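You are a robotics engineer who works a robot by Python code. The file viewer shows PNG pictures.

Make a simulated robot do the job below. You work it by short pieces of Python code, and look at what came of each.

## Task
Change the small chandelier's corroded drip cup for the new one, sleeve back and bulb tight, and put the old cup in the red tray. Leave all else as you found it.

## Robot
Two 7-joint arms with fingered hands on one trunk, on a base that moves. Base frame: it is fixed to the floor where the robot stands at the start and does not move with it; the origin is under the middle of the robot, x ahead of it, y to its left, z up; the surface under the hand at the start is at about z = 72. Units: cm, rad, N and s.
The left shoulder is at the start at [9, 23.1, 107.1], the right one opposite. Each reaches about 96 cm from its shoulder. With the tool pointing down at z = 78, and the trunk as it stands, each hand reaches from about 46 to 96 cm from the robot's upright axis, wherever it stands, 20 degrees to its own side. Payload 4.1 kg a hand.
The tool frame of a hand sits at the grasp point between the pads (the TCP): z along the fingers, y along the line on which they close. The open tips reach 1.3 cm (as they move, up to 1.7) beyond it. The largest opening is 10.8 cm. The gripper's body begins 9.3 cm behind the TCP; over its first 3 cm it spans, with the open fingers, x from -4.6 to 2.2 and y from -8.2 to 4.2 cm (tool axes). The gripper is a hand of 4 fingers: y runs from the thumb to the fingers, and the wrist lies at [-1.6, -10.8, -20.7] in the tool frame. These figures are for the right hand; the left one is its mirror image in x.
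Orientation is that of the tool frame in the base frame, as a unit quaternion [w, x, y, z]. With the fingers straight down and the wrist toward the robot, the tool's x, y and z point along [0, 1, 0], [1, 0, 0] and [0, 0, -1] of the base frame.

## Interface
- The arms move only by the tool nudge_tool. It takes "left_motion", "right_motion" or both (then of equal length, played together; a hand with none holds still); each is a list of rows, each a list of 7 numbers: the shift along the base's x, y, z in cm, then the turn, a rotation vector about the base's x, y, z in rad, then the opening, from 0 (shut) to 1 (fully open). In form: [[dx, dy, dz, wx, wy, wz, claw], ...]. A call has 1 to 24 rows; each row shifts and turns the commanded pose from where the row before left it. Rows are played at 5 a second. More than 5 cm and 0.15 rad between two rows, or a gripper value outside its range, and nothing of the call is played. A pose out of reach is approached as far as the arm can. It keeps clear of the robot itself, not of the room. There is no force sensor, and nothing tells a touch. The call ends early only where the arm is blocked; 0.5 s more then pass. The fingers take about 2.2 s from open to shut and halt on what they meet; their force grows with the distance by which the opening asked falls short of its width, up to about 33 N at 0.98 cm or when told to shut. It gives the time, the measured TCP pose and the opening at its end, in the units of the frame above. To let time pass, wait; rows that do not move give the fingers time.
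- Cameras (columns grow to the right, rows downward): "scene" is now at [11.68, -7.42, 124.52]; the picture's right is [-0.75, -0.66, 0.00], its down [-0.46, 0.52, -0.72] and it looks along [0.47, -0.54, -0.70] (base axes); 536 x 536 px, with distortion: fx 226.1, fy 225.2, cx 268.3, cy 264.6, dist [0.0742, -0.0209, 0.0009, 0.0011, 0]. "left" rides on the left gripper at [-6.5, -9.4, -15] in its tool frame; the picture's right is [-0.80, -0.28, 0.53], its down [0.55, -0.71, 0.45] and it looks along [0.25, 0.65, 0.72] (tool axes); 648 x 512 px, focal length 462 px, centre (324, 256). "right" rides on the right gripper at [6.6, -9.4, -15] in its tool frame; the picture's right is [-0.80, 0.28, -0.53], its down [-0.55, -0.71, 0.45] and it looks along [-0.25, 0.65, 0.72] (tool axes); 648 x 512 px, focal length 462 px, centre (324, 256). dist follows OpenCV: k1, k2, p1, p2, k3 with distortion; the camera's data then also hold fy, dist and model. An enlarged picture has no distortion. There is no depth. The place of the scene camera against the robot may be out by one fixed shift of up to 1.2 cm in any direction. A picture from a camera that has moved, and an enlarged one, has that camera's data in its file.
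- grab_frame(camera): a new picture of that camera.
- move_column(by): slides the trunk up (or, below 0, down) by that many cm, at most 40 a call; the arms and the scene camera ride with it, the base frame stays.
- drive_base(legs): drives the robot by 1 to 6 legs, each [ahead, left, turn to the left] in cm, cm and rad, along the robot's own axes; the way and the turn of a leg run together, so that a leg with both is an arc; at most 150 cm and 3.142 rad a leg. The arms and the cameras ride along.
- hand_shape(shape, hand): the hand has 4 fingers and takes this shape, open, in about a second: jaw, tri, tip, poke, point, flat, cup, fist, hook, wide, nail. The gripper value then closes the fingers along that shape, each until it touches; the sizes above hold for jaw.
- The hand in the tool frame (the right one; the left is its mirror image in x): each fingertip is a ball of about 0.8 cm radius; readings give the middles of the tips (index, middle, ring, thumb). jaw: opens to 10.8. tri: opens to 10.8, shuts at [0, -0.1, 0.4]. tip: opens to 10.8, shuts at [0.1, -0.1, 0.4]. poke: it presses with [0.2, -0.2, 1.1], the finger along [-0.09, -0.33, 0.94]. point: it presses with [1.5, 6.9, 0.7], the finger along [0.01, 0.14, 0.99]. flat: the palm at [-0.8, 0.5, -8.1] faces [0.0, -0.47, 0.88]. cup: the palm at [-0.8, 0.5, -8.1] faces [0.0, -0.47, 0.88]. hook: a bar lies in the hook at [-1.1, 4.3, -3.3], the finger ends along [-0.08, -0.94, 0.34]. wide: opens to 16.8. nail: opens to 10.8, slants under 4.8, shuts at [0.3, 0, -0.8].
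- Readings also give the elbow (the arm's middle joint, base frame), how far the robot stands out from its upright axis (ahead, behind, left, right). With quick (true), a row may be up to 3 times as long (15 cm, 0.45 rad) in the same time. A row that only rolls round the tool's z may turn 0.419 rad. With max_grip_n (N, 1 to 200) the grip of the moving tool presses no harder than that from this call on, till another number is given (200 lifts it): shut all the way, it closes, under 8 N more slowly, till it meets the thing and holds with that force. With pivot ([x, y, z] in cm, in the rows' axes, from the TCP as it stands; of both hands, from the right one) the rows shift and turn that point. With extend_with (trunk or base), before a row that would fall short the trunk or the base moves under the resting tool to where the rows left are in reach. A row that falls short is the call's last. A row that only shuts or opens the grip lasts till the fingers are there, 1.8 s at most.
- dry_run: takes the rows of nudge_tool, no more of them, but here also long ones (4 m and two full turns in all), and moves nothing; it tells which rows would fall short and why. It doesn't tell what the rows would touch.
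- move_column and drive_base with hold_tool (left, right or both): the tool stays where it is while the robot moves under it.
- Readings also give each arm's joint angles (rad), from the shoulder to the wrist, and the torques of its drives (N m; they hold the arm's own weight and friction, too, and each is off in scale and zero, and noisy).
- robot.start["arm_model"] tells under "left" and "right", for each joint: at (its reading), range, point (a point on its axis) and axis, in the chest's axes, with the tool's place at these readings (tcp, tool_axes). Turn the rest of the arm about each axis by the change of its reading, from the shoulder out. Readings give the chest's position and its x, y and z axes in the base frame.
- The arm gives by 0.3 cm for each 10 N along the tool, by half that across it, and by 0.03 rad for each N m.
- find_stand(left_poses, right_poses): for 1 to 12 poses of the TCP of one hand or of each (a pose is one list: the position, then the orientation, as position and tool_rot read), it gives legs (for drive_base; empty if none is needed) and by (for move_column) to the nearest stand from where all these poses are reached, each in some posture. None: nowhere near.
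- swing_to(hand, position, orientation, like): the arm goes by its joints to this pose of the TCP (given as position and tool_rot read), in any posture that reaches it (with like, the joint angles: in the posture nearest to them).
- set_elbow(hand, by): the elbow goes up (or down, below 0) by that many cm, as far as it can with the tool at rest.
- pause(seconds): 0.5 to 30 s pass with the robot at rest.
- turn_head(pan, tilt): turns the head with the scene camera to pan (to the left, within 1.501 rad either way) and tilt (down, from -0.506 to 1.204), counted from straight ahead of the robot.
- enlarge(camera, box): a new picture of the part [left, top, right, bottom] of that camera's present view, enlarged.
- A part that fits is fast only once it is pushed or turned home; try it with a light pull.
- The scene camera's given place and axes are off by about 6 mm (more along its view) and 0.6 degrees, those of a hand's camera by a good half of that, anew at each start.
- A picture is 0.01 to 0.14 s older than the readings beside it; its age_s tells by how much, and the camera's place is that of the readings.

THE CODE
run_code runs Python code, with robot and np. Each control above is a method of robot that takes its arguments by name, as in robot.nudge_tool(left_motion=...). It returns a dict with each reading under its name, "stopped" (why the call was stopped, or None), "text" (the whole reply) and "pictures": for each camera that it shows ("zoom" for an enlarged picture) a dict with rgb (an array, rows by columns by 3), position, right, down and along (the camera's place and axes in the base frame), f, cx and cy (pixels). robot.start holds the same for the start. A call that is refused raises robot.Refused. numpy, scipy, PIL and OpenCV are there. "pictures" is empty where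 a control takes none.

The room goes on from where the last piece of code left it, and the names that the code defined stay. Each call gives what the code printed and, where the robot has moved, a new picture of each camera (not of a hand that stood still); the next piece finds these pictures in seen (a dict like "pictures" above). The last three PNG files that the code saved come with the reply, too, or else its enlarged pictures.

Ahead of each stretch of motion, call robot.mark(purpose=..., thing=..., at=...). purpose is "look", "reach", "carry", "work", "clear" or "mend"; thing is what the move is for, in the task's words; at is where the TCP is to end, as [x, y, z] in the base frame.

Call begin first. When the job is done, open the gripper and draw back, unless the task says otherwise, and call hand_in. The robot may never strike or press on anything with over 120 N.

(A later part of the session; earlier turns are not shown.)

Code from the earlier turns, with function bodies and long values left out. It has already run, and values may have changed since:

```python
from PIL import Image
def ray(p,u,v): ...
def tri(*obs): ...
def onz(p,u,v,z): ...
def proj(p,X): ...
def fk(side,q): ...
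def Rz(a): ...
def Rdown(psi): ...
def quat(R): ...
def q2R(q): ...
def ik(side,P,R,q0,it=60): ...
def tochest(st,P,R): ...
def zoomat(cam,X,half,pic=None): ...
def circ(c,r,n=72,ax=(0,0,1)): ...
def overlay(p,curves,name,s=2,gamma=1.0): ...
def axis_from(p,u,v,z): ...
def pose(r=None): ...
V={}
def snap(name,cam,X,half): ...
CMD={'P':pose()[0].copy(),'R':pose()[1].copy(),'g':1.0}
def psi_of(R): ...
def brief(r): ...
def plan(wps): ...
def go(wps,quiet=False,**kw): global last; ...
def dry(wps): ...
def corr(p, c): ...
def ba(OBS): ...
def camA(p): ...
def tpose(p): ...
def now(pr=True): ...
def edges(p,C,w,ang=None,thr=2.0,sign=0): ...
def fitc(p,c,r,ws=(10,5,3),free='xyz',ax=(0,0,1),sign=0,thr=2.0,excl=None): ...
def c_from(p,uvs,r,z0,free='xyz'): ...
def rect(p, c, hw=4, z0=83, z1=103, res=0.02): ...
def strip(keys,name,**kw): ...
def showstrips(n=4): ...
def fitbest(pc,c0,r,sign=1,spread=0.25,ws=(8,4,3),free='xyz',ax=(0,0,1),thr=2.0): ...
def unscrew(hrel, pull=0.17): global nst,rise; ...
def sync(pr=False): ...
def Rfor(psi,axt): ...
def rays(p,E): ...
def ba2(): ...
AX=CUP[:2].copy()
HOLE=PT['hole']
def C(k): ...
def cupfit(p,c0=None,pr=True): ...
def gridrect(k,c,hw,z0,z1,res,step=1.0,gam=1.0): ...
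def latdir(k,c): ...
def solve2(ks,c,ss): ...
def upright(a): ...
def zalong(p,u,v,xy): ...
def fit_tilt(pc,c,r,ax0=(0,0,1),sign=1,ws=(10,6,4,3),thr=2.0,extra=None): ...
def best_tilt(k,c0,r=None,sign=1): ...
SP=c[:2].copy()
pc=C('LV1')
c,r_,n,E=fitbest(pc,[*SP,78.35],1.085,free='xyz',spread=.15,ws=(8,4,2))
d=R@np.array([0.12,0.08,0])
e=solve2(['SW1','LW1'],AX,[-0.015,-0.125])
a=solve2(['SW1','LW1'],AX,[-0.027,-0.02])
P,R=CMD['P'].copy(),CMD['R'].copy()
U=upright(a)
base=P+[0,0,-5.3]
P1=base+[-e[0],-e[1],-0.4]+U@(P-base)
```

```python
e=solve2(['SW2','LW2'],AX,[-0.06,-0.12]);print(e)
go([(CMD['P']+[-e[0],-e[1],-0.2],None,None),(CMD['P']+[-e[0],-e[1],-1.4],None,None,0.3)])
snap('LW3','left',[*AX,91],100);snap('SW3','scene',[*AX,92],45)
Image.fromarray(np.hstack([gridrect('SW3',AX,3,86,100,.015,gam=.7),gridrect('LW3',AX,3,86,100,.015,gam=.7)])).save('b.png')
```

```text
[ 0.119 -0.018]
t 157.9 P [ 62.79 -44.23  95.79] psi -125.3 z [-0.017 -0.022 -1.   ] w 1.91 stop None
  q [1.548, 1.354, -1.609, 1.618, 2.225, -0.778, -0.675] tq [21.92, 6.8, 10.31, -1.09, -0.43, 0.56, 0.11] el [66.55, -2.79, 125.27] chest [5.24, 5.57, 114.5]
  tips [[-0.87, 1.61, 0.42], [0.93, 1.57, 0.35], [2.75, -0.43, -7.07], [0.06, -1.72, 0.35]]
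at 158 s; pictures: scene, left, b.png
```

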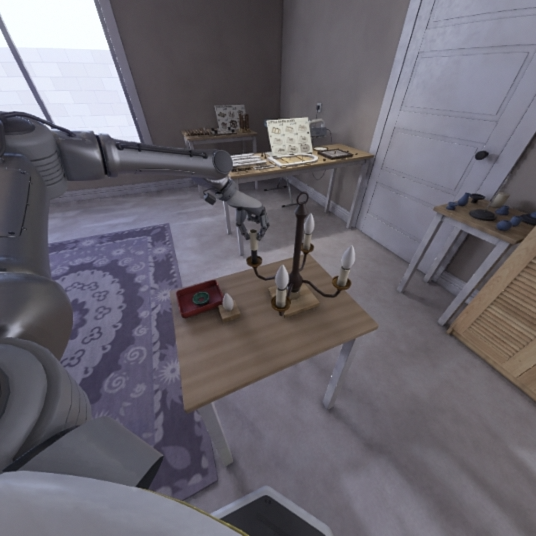

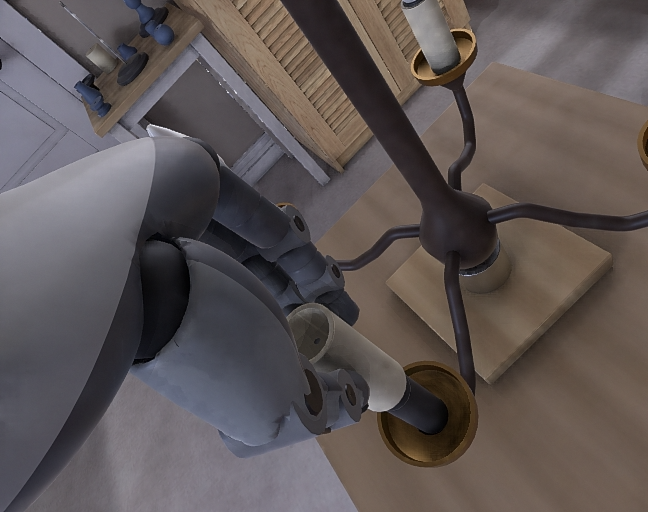

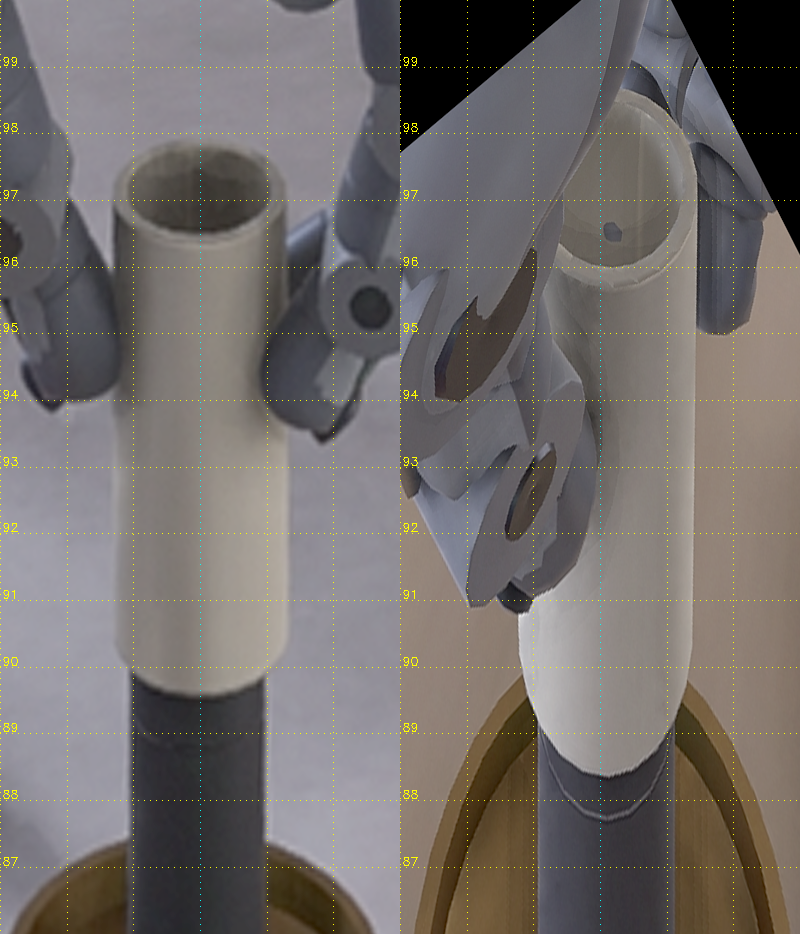

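```python
go([(CMD['P']+[0,0,-5.5],None,None,0.8),(CMD['P']+[0,0,-6.1],None,None,0.3)])
snap('LW4','left',[*AX,87],100);snap('SW4','scene',[*AX,89],45)
Image.fromarray(np.hstack([gridrect('SS2',AX,3.5,82,94,.015,gam=.7),gridrect('SW4',AX,3.5,82,94,.015,gam=.7),gridrect('LW4',AX,3.5,82,94,.015,gam=.7)])).save('b.png')
snap('SB5','scene',HOLE+[0,0,4],45)
Image.fromarray(gridrect('SB5',HOLE,3,71.5,85,.015)).save('a.png')
```

```text
t 160.2 P [ 62.91 -44.19  89.77] psi -125.3 z [-0.017 -0.022 -1.   ] w 1.95 stop None
  q [1.461, 1.312, -1.634, 1.606, 2.215, -0.681, -0.724] tq [22.98, 7.69, 10.57, -1.7, -0.39, 0.53, 0.07] el [66.78, -3.69, 122.78] chest [5.17, 5.76, 114.28]
  tips [[-0.87, 1.61, 0.42], [0.93, 1.57, 0.35], [2.75, -0.43, -7.07], [0.06, -1.72, 0.35]]
at 160 s; pictures: scene, left, b.png, a.png
```

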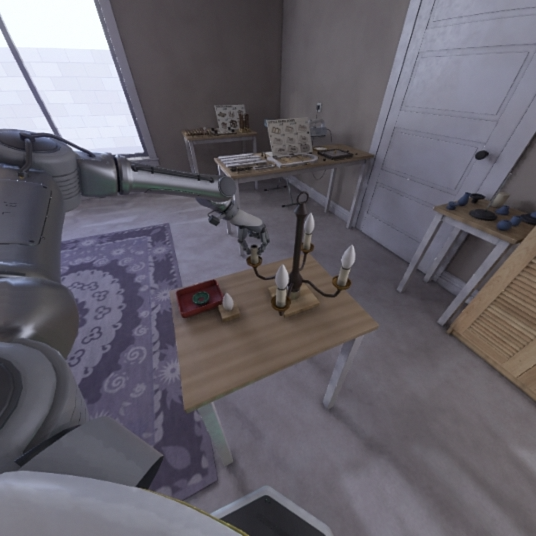

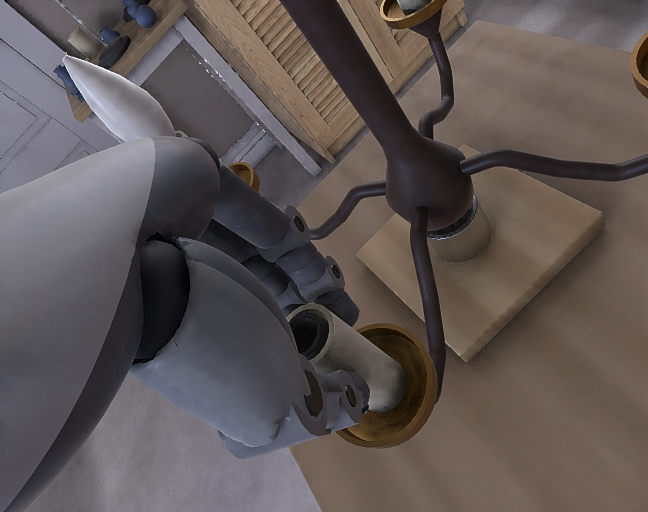

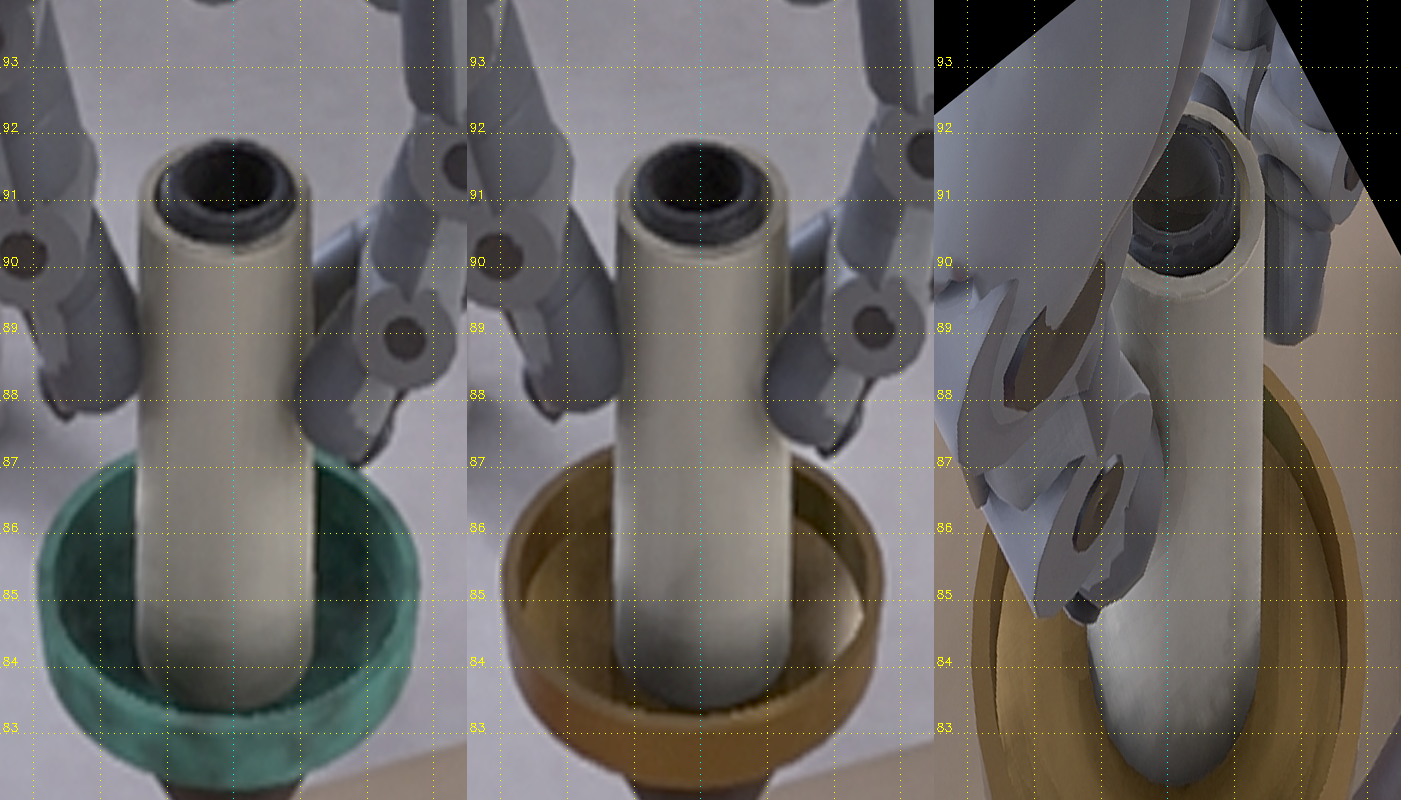

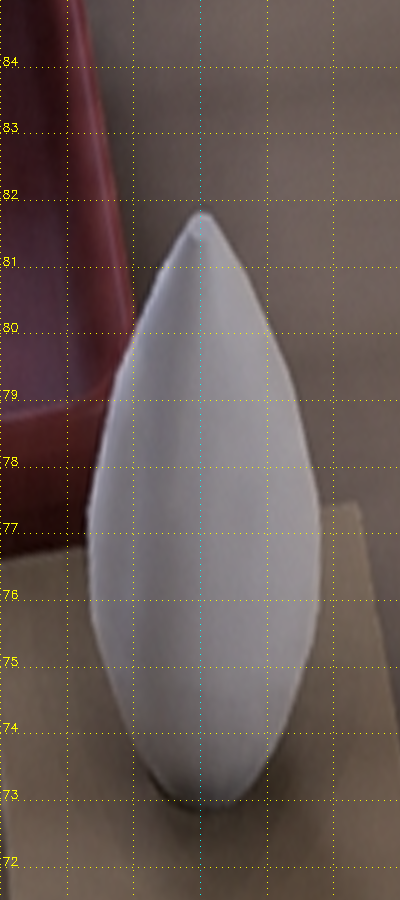

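```python
sync()
robot.mark(purpose='clear',thing='sleeve on the socket',at=[62.9,-44.3,94.5])
go([(None,None,.26),(None,None,.4),([*AX,94.5],Rdown(-125),None,2.5)],quiet=True)
robot.mark(purpose='reach',thing='bulb in the wooden block',at=[59.5,-29.5,77.5])
go([([62.2,-40.5,95.5],None,.44,4),([60,-31.5,91],None,.5,3.6),([*HOLE[:2],84.5],None,None,3)])
snap('LG1','left',HOLE+[0,0,4],90);snap('SG1','scene',HOLE+[0,0,5],45)
Image.fromarray(np.hstack([gridrect('SG1',HOLE,3,71.5,85,.015),gridrect('LG1',HOLE,3,69.5,83,.015)])).save('b.png')
now()[0]
```

```text
t 164.9 P [ 59.57 -29.28  84.48] psi -124.6 z [-0.003 -0.001 -1.   ] w 5.27 stop None
  q [1.426, 1.606, -1.838, 2.091, 1.944, -0.421, -0.557] tq [15.52, 7.82, 9.6, 0.66, -0.56, 0.49, 0.03] el [67.79, 7.63, 124.42] chest [5.17, 5.68, 114.61]
  tips [[-0.99, 3.38, 0.35], [0.98, 3.52, 0.39], [2.69, -0.85, -6.03], [0.23, -3.57, 0.33]]
true P [ 59.483 -29.448  84.609] psi -124.63 z [-0.006 -0.004 -1.   ] | cmd [ 59.514 -29.507  84.5  ] -125.00 [ 0.  0. -1.]
at 165 s; pictures: scene, left, b.png
```

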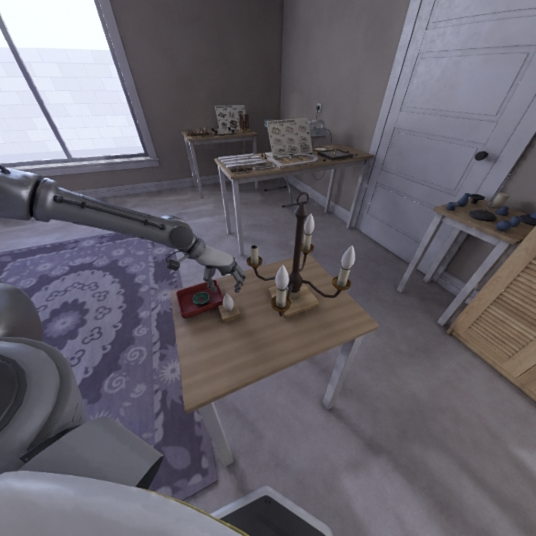

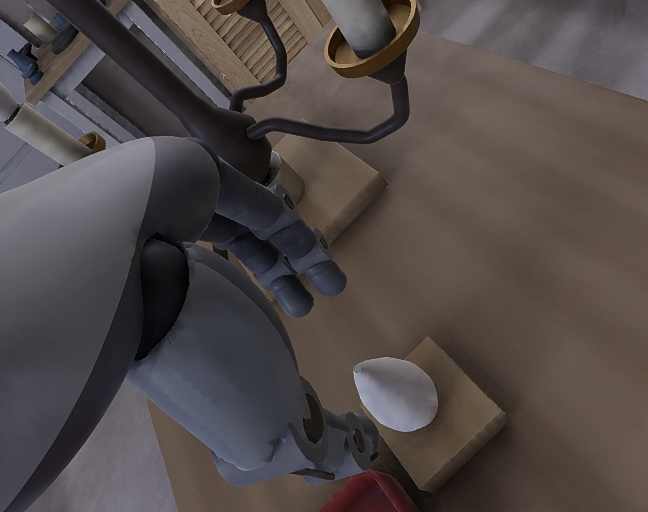

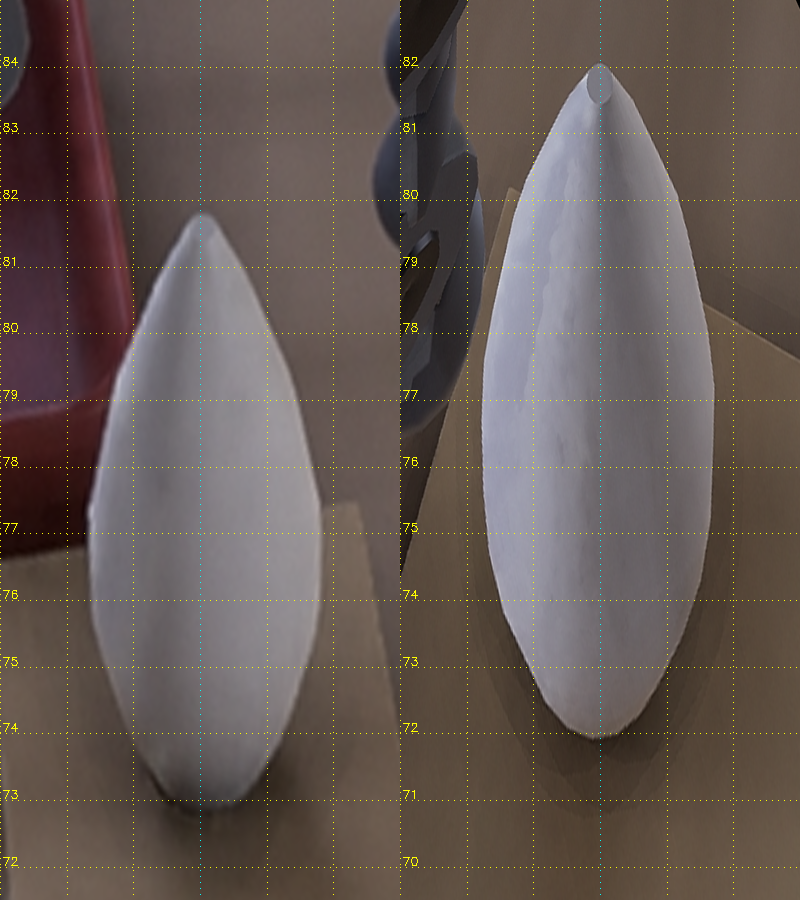

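```python
P,R=tpose(V['LG1'])
d=R@np.array([0.1,0.1,0])
go([(CMD['P']+[d[0],d[1],-7.05],None,.44,2.0)],quiet=True)
go([(None,None,0.0)],max_grip_n=10)
robot.mark(purpose='carry',thing='bulb, back into the socket',at=[62.9,-44.3,96.0])
sync()
go([(CMD['P']+[0,0,2.6],None,None,0.9),([59.6,-30,90],Rdown(-125),None,3.4),([60.5,-34,97.5],None,None,4),([62.4,-42,99.5],None,None,3.0),([AX[0],AX[1],97.9],None,None,1.5)])
snap('LH1','left',[*AX,93],100);snap('SH1','scene',[*AX,95],45)
Image.fromarray(np.hstack([gridrect('SH1',AX,3,88,103,.015,gam=.7),gridrect('LH1',AX,3,88,103,.015,gam=.7)])).save('b.png')
```

```text
t 167.5 P [ 59.47 -29.52  77.4 ] psi -124.8 z [-0.003 -0.003 -1.   ] w 2.77 stop None
  q [1.307, 1.494, -1.885, 2.012, 1.894, -0.274, -0.585] tq [16.12, 8.79, 7.81, 0.31, -0.61, 0.58, 0.06] el [67.91, 4.03, 121.46] chest [5.18, 5.74, 114.79]
  tips [[-0.91, 1.98, 0.39], [0.9, 2.08, 0.37], [2.73, -0.77, -6.08], [0.19, -2.4, 0.38]]
t 170.9 P [ 62.86 -44.21  98.06] psi -125.2 z [-0.001  0.004 -1.   ] w 2.71 stop None
  q [1.604, 1.354, -1.627, 1.611, 2.213, -0.831, -0.637] tq [22.17, 6.19, 10.27, -1.54, -0.59, 0.67, 0.07] el [65.8, -2.86, 126.47] chest [5.07, 5.63, 114.38]
  tips [[-0.91, 1.98, 0.39], [1.0, 2.11, 0.4], [2.69, -0.53, -7.11], [0.16, -2.33, 0.34]]
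at 171 s; pictures: scene, left, b.png
```

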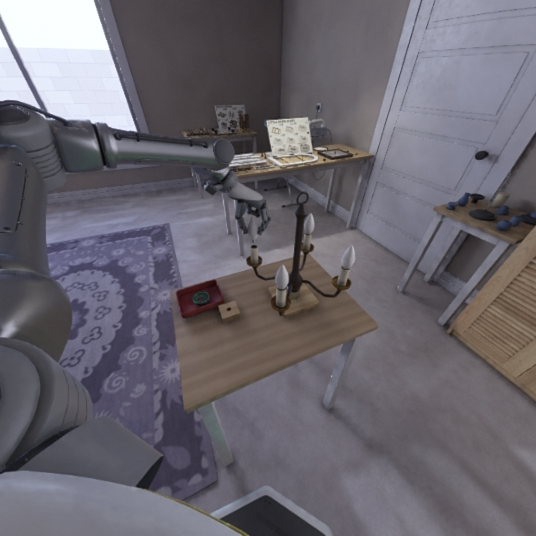

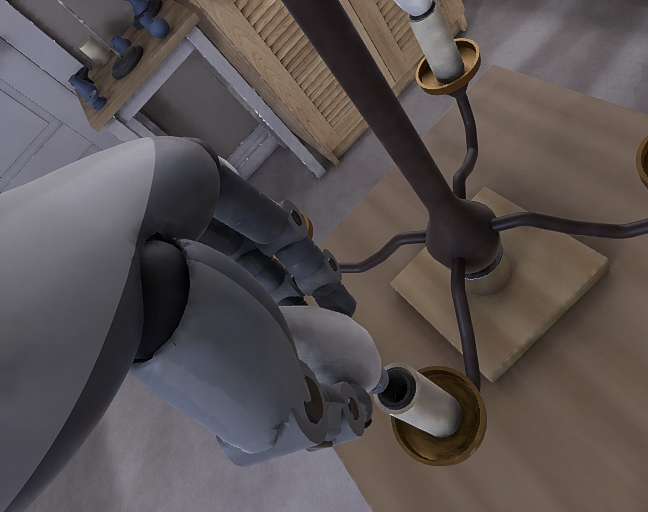

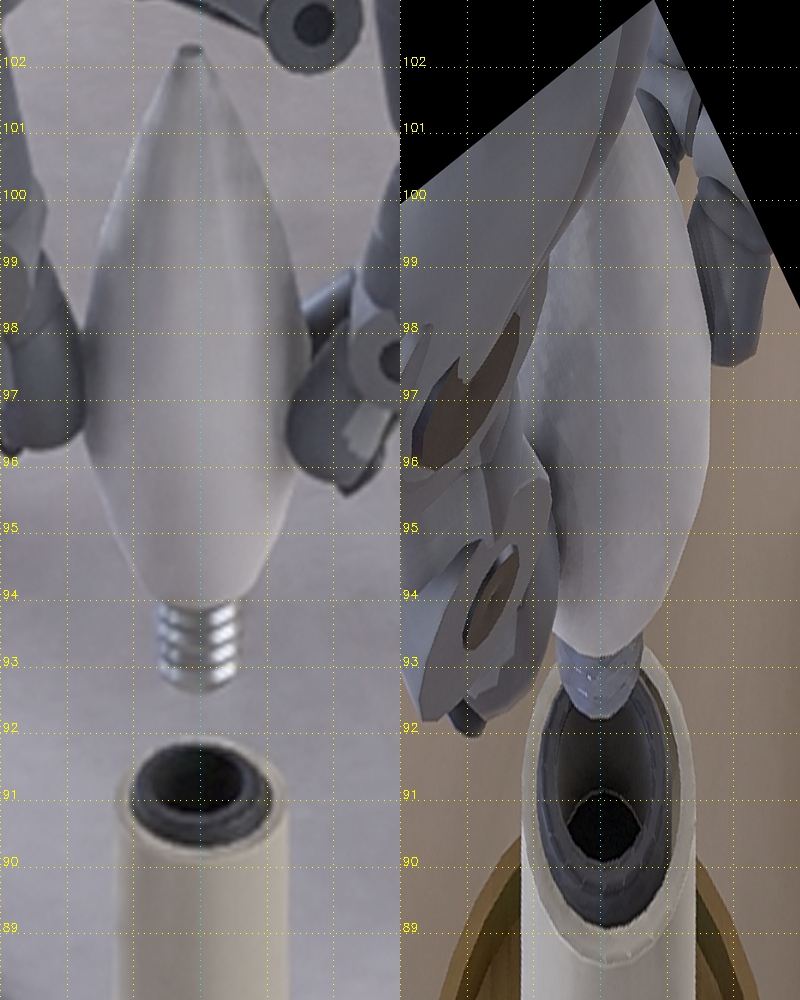

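```python
e=solve2(['SH1','LH1'],AX,[0.03,-0.09]);a=solve2(['SH1','LH1'],AX,[0.019,0.012]);print(e,a)
P,R=CMD['P'].copy(),CMD['R'].copy();U=upright(a)
base=P+[0,0,-5.0]
P1=base+[-e[0],-e[1],-1.25]+U@(P-base)
go([(P1,U@R,None,0.45)])
snap('LH2','left',[*AX,93],100);snap('SH2','scene',[*AX,95],45)
Image.fromarray(np.hstack([gridrect('SH2',AX,3,88,103,.015,gam=.7),gridrect('LH2',AX,3,88,103,.015,gam=.7)])).save('b.png')
```

```text
[ 0.09  -0.109] [-0.012 -0.015]
t 172.0 P [ 62.86 -44.16  96.68] psi -125.2 z [ 0.009  0.016 -1.   ] w 2.71 stop None
  q [1.588, 1.342, -1.634, 1.613, 2.196, -0.817, -0.632] tq [22.09, 6.7, 10.89, -2.16, -0.47, 0.7, -0.12] el [66.23, -3.13, 126.09] chest [5.09, 5.6, 114.38]
  tips [[-0.91, 1.98, 0.39], [1.0, 2.11, 0.4], [2.69, -0.53, -7.11], [0.12, -2.37, 0.32]]
at 172 s; pictures: scene, left, b.png
```

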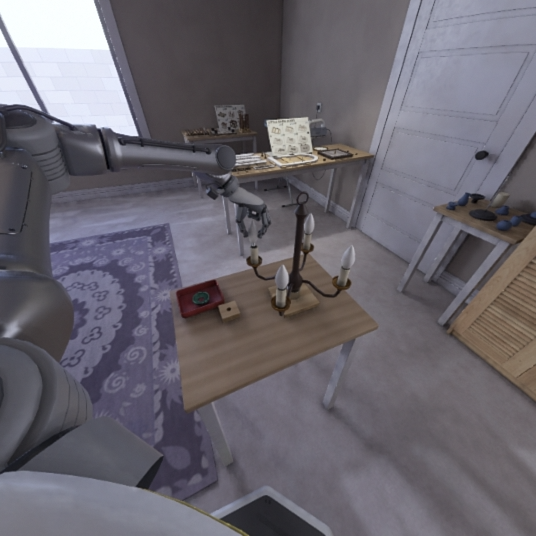

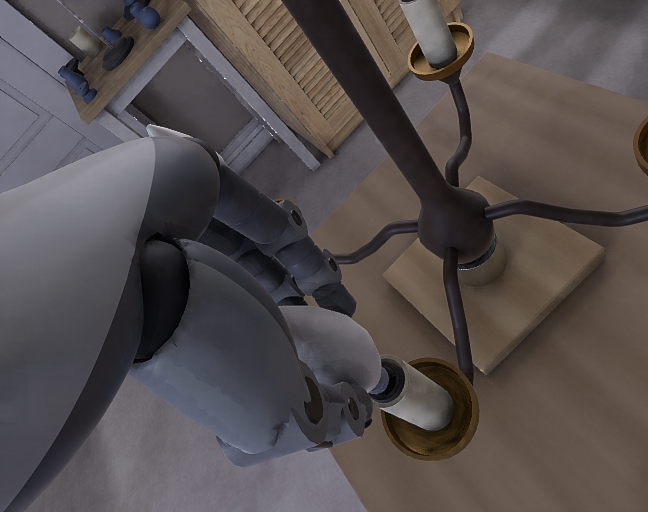

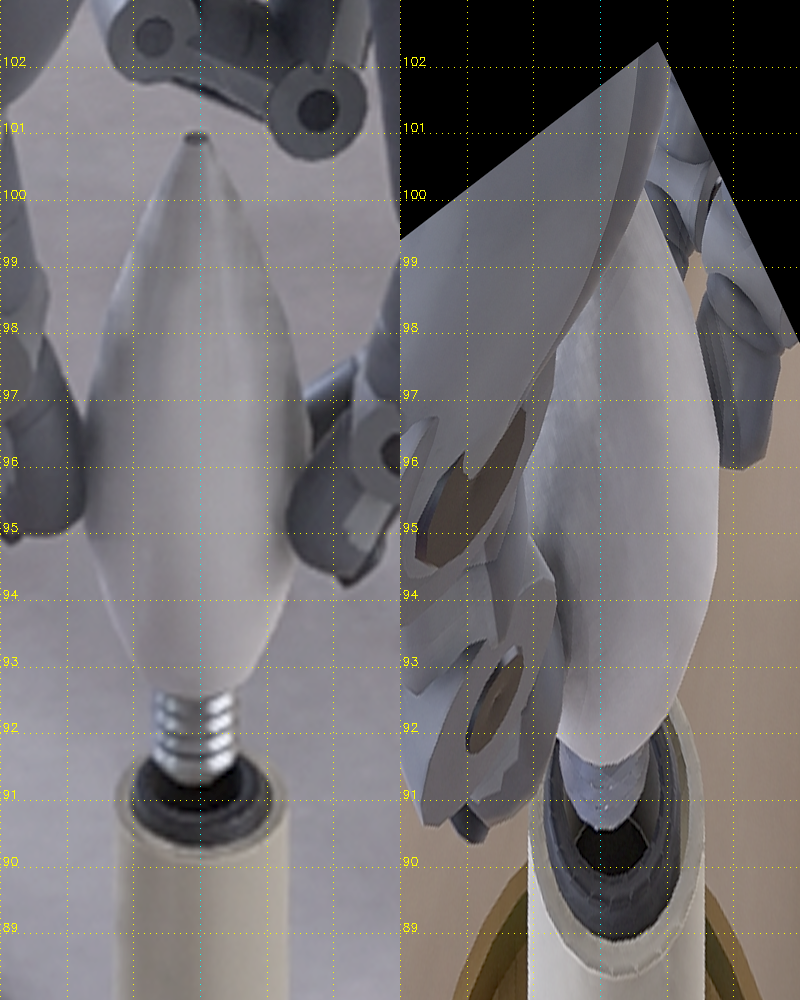

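```python
e=solve2(['SH2','LH2'],AX,[-0.035,-0.125]);print(e)
go([(CMD['P']+[-e[0],-e[1],-0.1],None,None),(CMD['P']+[-e[0],-e[1],-1.02],None,None,0.25)])
snap('LH3','left',[*AX,93],100);snap('SH3','scene',[*AX,95],45)
cupfit(V['LH3'])
Image.fromarray(np.hstack([gridrect('SH3',AX,3,88,103,.015,gam=.7),gridrect('LH3',AX,3,88,103,.015,gam=.7)])).save('b.png')
```

```text
[ 0.126 -0.055]
t 173.6 P [ 62.8  -44.12  95.74] psi -125.1 z [ 0.012  0.017 -1.   ] w 2.8 stop None
  q [1.599, 1.335, -1.67, 1.616, 2.203, -0.791, -0.639] tq [20.42, 4.95, 9.3, -1.9, -0.43, 0.45, -0.07] el [66.06, -3.53, 126.12] chest [5.13, 5.68, 114.38]
  tips [[-0.93, 1.94, 0.4], [1.0, 2.11, 0.4], [2.69, -0.53, -7.11], [0.12, -2.37, 0.32]]
cup [ 62.946 -44.141  85.451] 127 tool [ 0.192  0.084 10.314] P [ 62.707 -44.141  95.764] psi -125.21 [ 0.013  0.017 -1.   ]
at 174 s; pictures: scene, left, b.png
```

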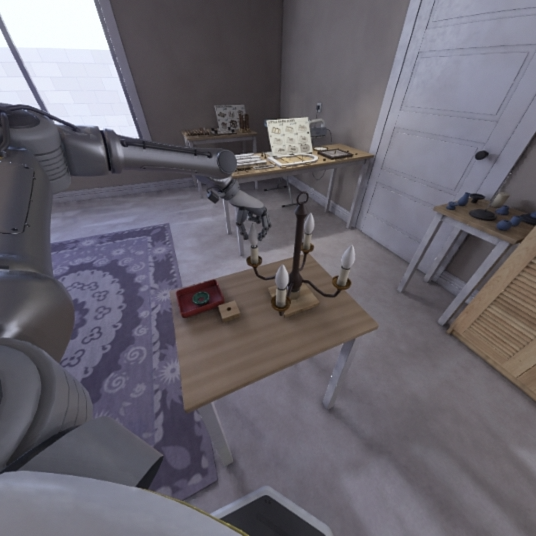

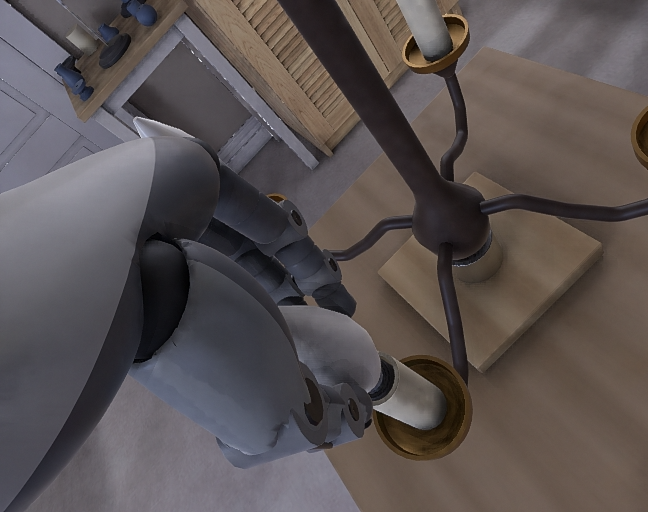

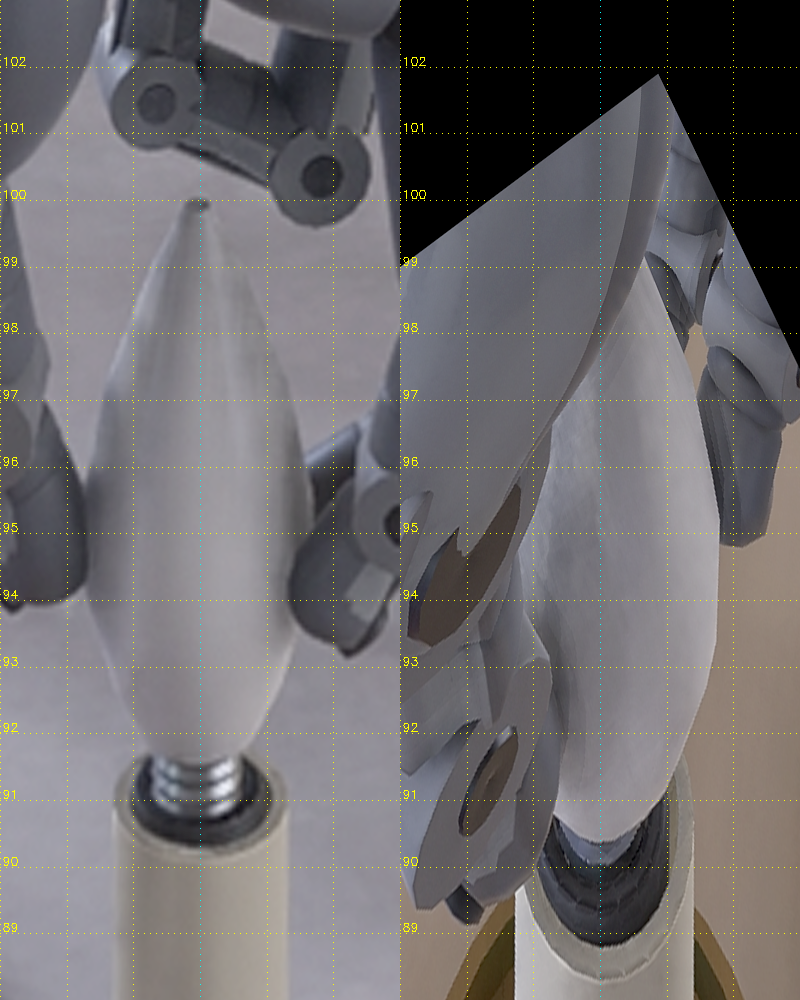

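```python
def arc(off,dpsi,dz,n=3):
    P0,R0_=CMD['P'].copy(),CMD['R'].copy();c=P0+np.r_[off,0];w=[]
    for i in range(1,n+1):
        Q=Rz(np.radians(dpsi*i/n));w.append((c+Q@(P0-c)+[0,0,dz*i/n],Q@R0_,None))
    return w
robot.mark(purpose='work',thing='bulb (screw in)',at=[62.9,-44.3,95.5])
off=np.array([0.15,0.0])
go(arc(off,71,-0.06,1),quiet=True)
off=(Rz(np.radians(71))@np.r_[off,0])[:2]
go(arc(off,-138,-0.2,3))
snap('LI1','left',[*AX,93],100);snap('SI1','scene',[*AX,95],45)
cupfit(V['LI1'])
Image.fromarray(np.hstack([gridrect('SI1',AX,3,88,103,.015,gam=.7),gridrect('LI1',AX,3,88,103,.015,gam=.7)])).save('b.png')
strip(['S1g','SU7','SH3','SI1'],'a.png',hw=2,z0=90.5,z1=95.5,res=0.0125)
```

```text
t 180.0 P [ 62.79 -44.1   95.35] psi -192.1 z [ 0.013 -0.007 -1.   ] w 2.86 stop None
  q [1.496, 0.983, -1.415, 0.99, 2.358, -1.709, -1.829] tq [25.83, 6.27, 7.87, -0.64, 0.26, -0.26, 0.09] el [61.44, -15.41, 121.0] chest [5.11, 5.73, 114.31]
  tips [[-0.98, 1.87, 0.46], [0.9, 1.94, 0.36], [2.69, -0.53, -7.11], [0.17, -2.54, 0.37]]
cup [ 62.87  -44.209  85.472] 116 tool [-0.024 -0.034 10.043] P [ 62.698 -44.154  95.514] psi -192.18 [ 0.013 -0.007 -1.   ]
at 180 s; pictures: scene, left, b.png, a.png
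```

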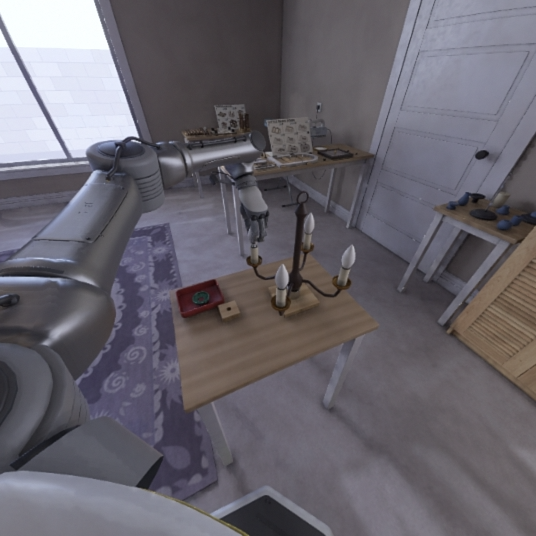

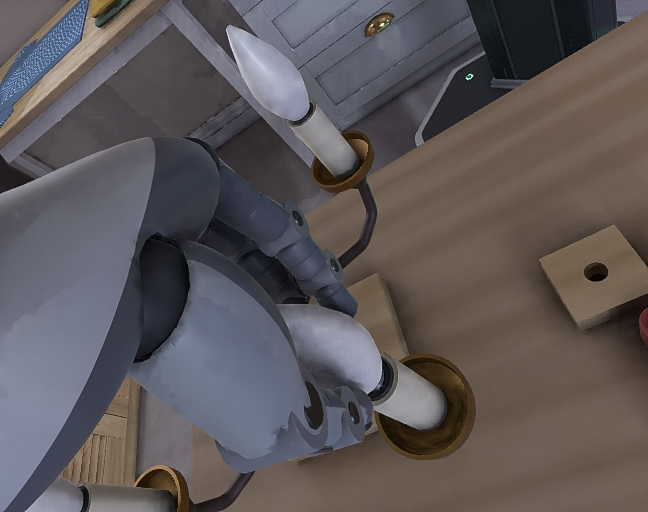

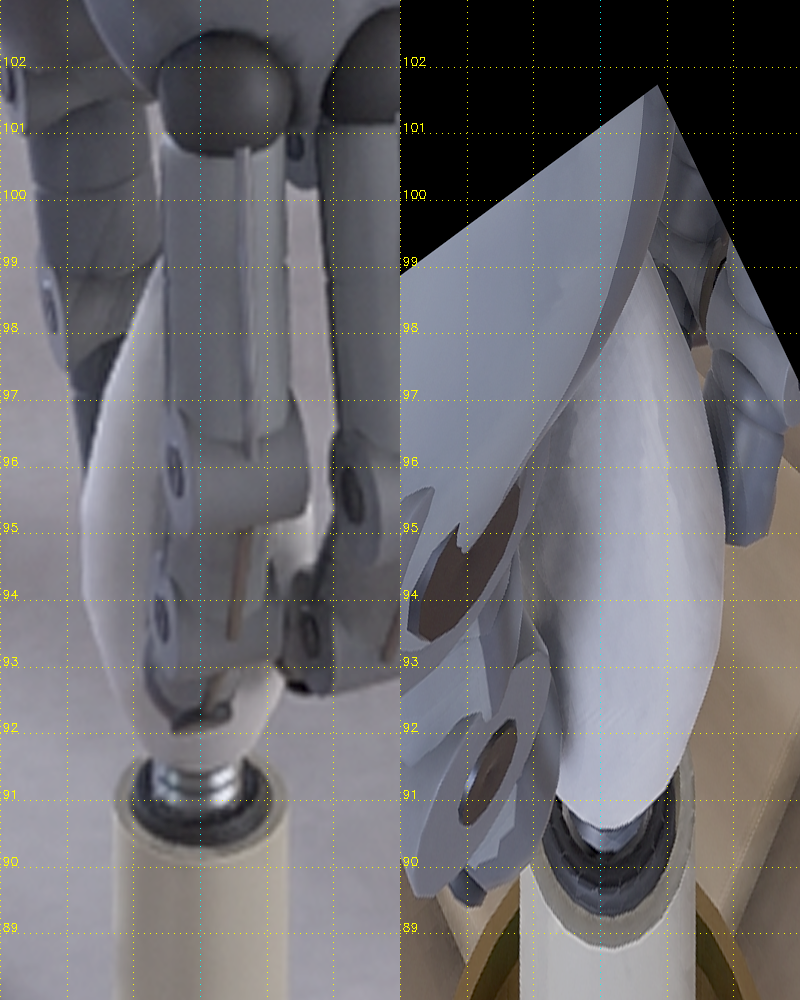

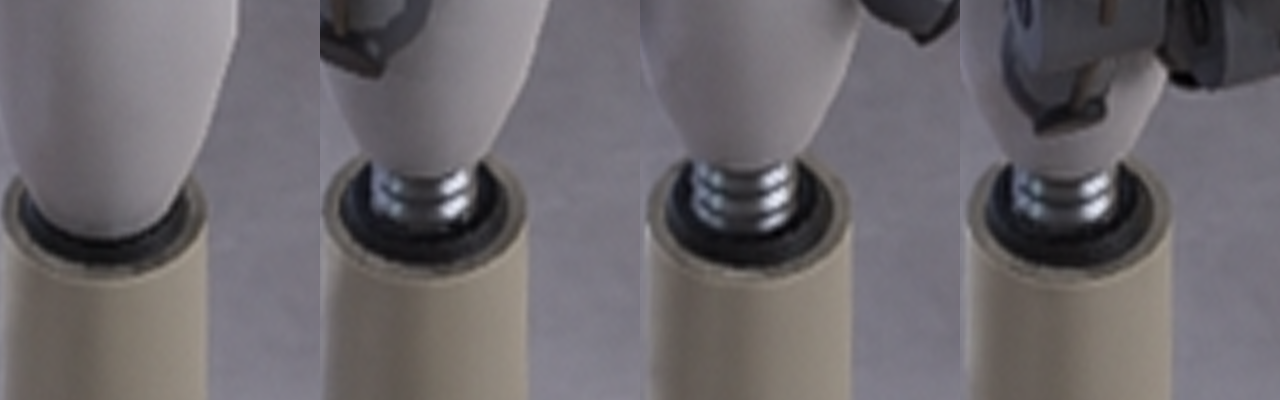

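```python
rise=0.77;nin=1;SK=['S1g','SI1'];HK=['L5g','LI1']
def showin(n=4):
    strip([SK[0]]+SK[1:][-(n-1):],'a.png',hw=2,z0=90.5,z1=95.5,res=0.0125)
    ims=[]
    for k in [HK[0]]+HK[1:][-(n-1):]:
        c=cupfit(V[k],pr=False);ims.append(rect(C(k),c,hw=2,z0=c[2]+2.5,z1=c[2]+9,res=0.0125))
    Image.fromarray(np.hstack(ims)).save('b.png')
def screw(dxy,hrel,grip=10,end=-192,adv=0.11):
    global rise,nin
    nin+=1
    robot.mark(purpose='work',thing='bulb (screw in)',at=[62.9,-44.3,round(94.9+rise,1)])
    P,R,p=sync()
    dz=(9.55+rise)-hrel
    go([(None,None,.42),(CMD['P']+[dxy[0],dxy[1],dz],Rdown(psi_of(R)),None),(None,Rdown(-52),None,3,0.3)],quiet=True)
    go([(None,None,0.0),(CMD['P']+[0,0,-adv-0.02],Rdown(end),None)],max_grip_n=grip)
    rise-=adv
    a,b='LI%d'%nin,'SI%d'%nin
    snap(a,'left',[*AX,93],110);snap(b,'scene',[*AX,95],45);HK.append(a);SK.append(b)
    c=cupfit(V[a]);showin();P,R=tpose(V[a]);print('axis-TCP',c[:2]-P[:2],'hrel',P[2]-c[2])
    return c[:2]-P[:2],P[2]-c[2]
res=screw([0.12,-0.08],10.04)
```

```text
t 188.7 P [ 62.97 -44.23  95.57] psi -192.0 z [-0.002 -0.001 -1.   ] w 2.95 stop None
  q [1.497, 0.969, -1.422, 0.951, 2.37, -1.728, -1.845] tq [26.34, 6.1, 8.02, 0.29, 0.57, -0.38, 0.12] el [61.52, -15.49, 120.95] chest [5.14, 5.49, 114.47]
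  tips [[-0.87, 2.15, 0.38], [0.91, 2.04, 0.37], [2.67, -0.33, -7.08], [0.11, -2.33, 0.31]]
cup [ 62.855 -44.339  85.426] 118 tool [-0.021 -0.06  10.131] P [ 62.819 -44.354  95.556] psi -192.15 [-0.003  0.001 -1.   ]
axis-TCP [0.035 0.015] hrel 10.130793311804482
at 189 s; pictures: scene, a.png, b.png
```

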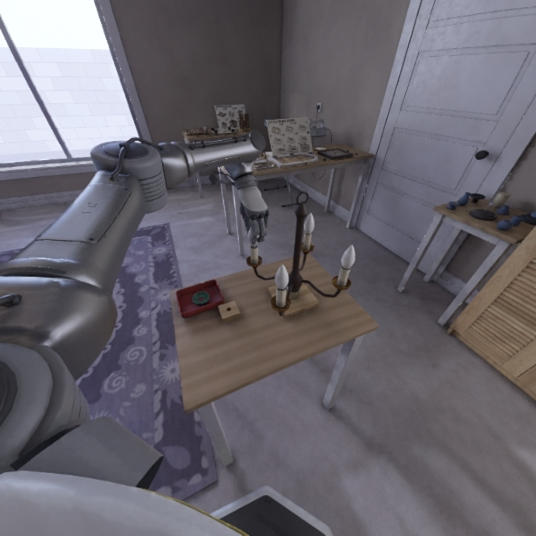

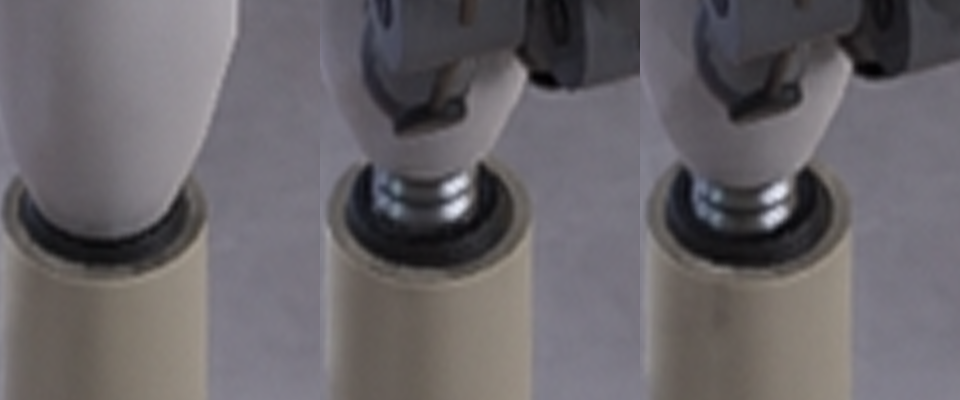

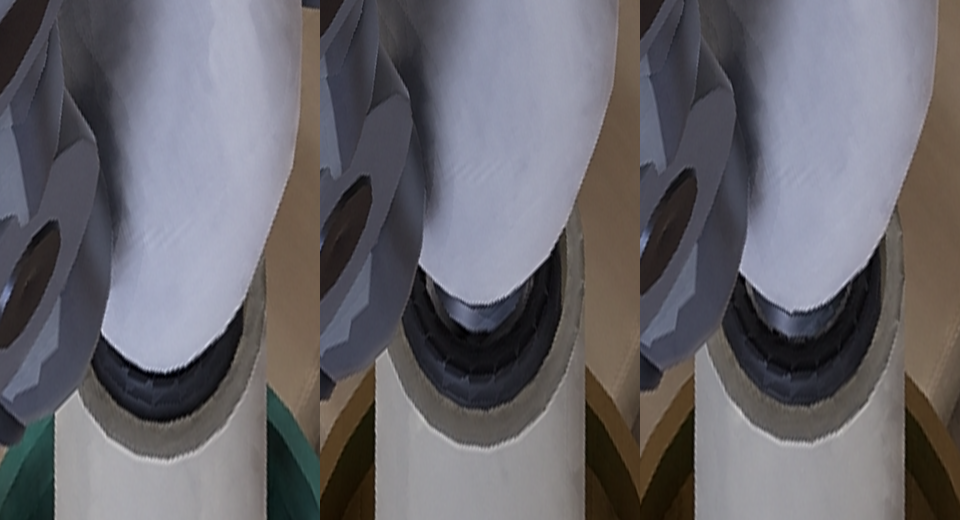

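```python
for i in range(2):
    dxy=np.clip(res[0]*0.5,-.1,.1);res=screw(dxy,float(np.clip(res[1],9.3+rise,9.8+rise)))
```

```text
t 197.3 P [ 62.93 -44.13  95.41] psi -192.3 z [ 0.002  0.001 -1.   ] w 2.82 stop None
  q [1.485, 0.969, -1.398, 0.958, 2.351, -1.733, -1.838] tq [25.77, 7.88, 7.17, 0.08, 0.17, -1.13, 0.15] el [61.28, -15.96, 120.57] chest [5.03, 5.52, 114.48]
  tips [[-1.03, 2.02, 0.35], [0.89, 2.13, 0.44], [2.72, -0.37, -7.05], [0.12, -2.32, 0.32]]
cup [ 62.948 -44.249  85.616] 119 tool [-0.027 -0.027 10.058] P [ 62.883 -44.298  95.673] psi -192.38 [ 0.003  0.003 -1.   ]
axis-TCP [0.065 0.05 ] hrel 10.057333907960981
t 206.5 P [ 62.78 -44.14  95.28] psi -192.1 z [-0.006 -0.005 -1.   ] w 2.82 stop None
  q [1.489, 0.974, -1.405, 0.96, 2.365, -1.726, -1.845] tq [24.01, 8.11, 5.81, -0.61, 0.06, -1.48, 0.33] el [61.29, -15.41, 120.53] chest [5.14, 5.52, 114.41]
  tips [[-0.91, 2.07, 0.32], [0.99, 2.05, 0.43], [2.69, -0.47, -7.07], [0.08, -2.28, 0.29]]
cup [ 62.971 -44.415  85.352] 117 tool [-0.141 -0.095  9.903] P [ 62.894 -44.47   95.256] psi -192.14 [-0.005 -0.006 -1.   ]
axis-TCP [0.077 0.055] hrel 9.90428108437763
at 207 s; pictures: scene, a.png, b.png
```

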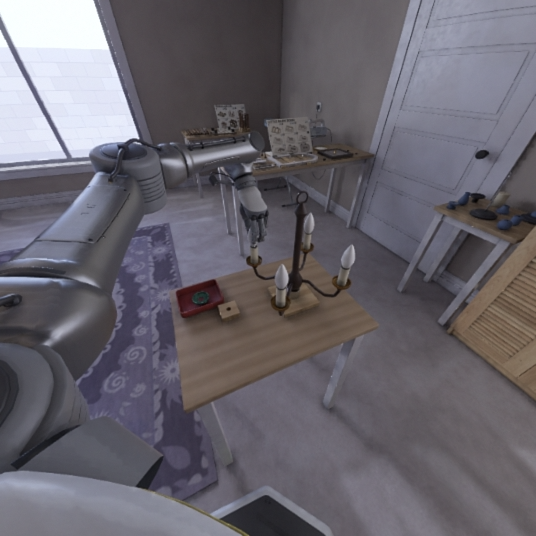

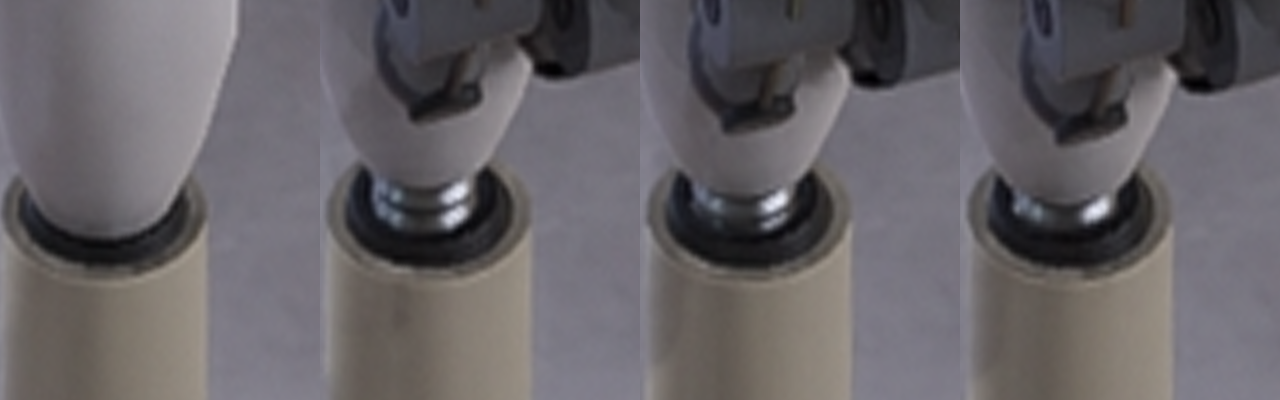

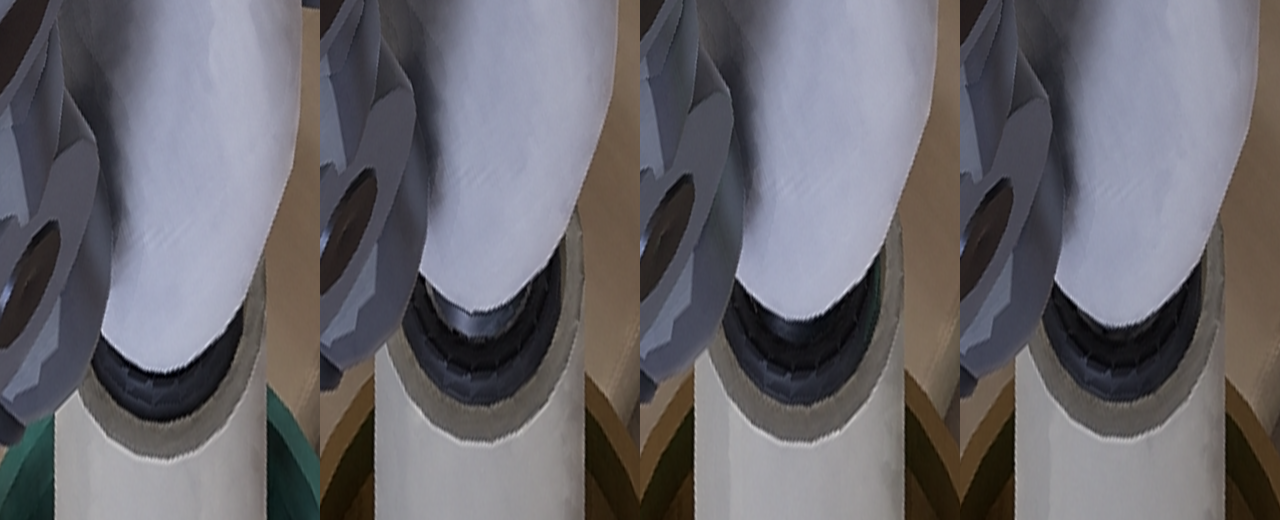

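```python
for i in range(3):
    dxy=np.clip((res[0]-[0.05,0.04])*0.6,-.1,.1);res=screw(dxy,float(np.clip(res[1],9.3+rise,9.8+rise)))
```

```text
t 215.3 P [ 62.83 -44.15  95.24] psi -191.9 z [ 0.006  0.002 -1.   ] w 2.71 stop None
  q [1.47, 0.969, -1.379, 0.963, 2.335, -1.726, -1.829] tq [23.72, 9.99, 6.05, -0.05, -0.17, -1.06, 0.1] el [61.28, -15.27, 120.6] chest [5.08, 5.52, 114.7]
  tips [[-0.89, 2.14, 0.41], [0.94, 1.98, 0.43], [2.69, -0.43, -7.06], [0.1, -2.4, 0.28]]
cup [ 62.822 -44.205  85.384] 120 tool [-0.084 -0.038  9.824] P [ 62.731 -44.311  95.207] psi -191.95 [ 0.004  0.003 -1.   ]
axis-TCP [0.09  0.106] hrel 9.823455184065423
t 224.3 P [ 62.85 -44.27  95.09] psi -191.8 z [-0.006 -0.002 -1.   ] w 2.72 stop None
  q [1.482, 0.97, -1.4, 0.956, 2.358, -1.723, -1.84] tq [25.88, 8.45, 7.04, -0.83, 0.25, -1.38, 0.31] el [61.53, -15.82, 120.6] chest [5.16, 5.45, 114.49]
  tips [[-0.93, 2.11, 0.43], [0.98, 1.97, 0.43], [2.78, -0.44, -7.08], [0.09, -2.33, 0.26]]
cup [ 62.865 -44.239  85.375] 116 tool [-0.168 -0.084  9.702] P [ 62.795 -44.35   95.078] psi -191.93 [-0.005 -0.004 -1.   ]
axis-TCP [0.069 0.11 ] hrel 9.702875449629815
t 233.1 P [ 62.92 -44.23  95.09] psi -192.3 z [ 0.001 -0.002 -1.   ] w 2.85 stop None
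  q [1.485, 0.97, -1.414, 0.96, 2.361, -1.719, -1.847] tq [24.18, 9.86, 6.49, -0.65, -0.07, -1.9, 0.29] el [61.62, -15.8, 120.27] chest [5.21, 5.52, 114.35]
  tips [[-0.91, 2.07, 0.39], [0.95, 2.0, 0.42], [2.85, -0.45, -7.05], [0.1, -2.31, 0.24]]
cup [ 62.801 -44.206  85.591] 119 tool [-0.107 -0.04   9.599] P [ 62.732 -44.286  95.19 ] psi -192.27 [ 0.001 -0.002 -1.   ]
axis-TCP [0.069 0.08 ] hrel 9.599227649305107
at 233 s; pictures: scene, left, a.png, b.png
```

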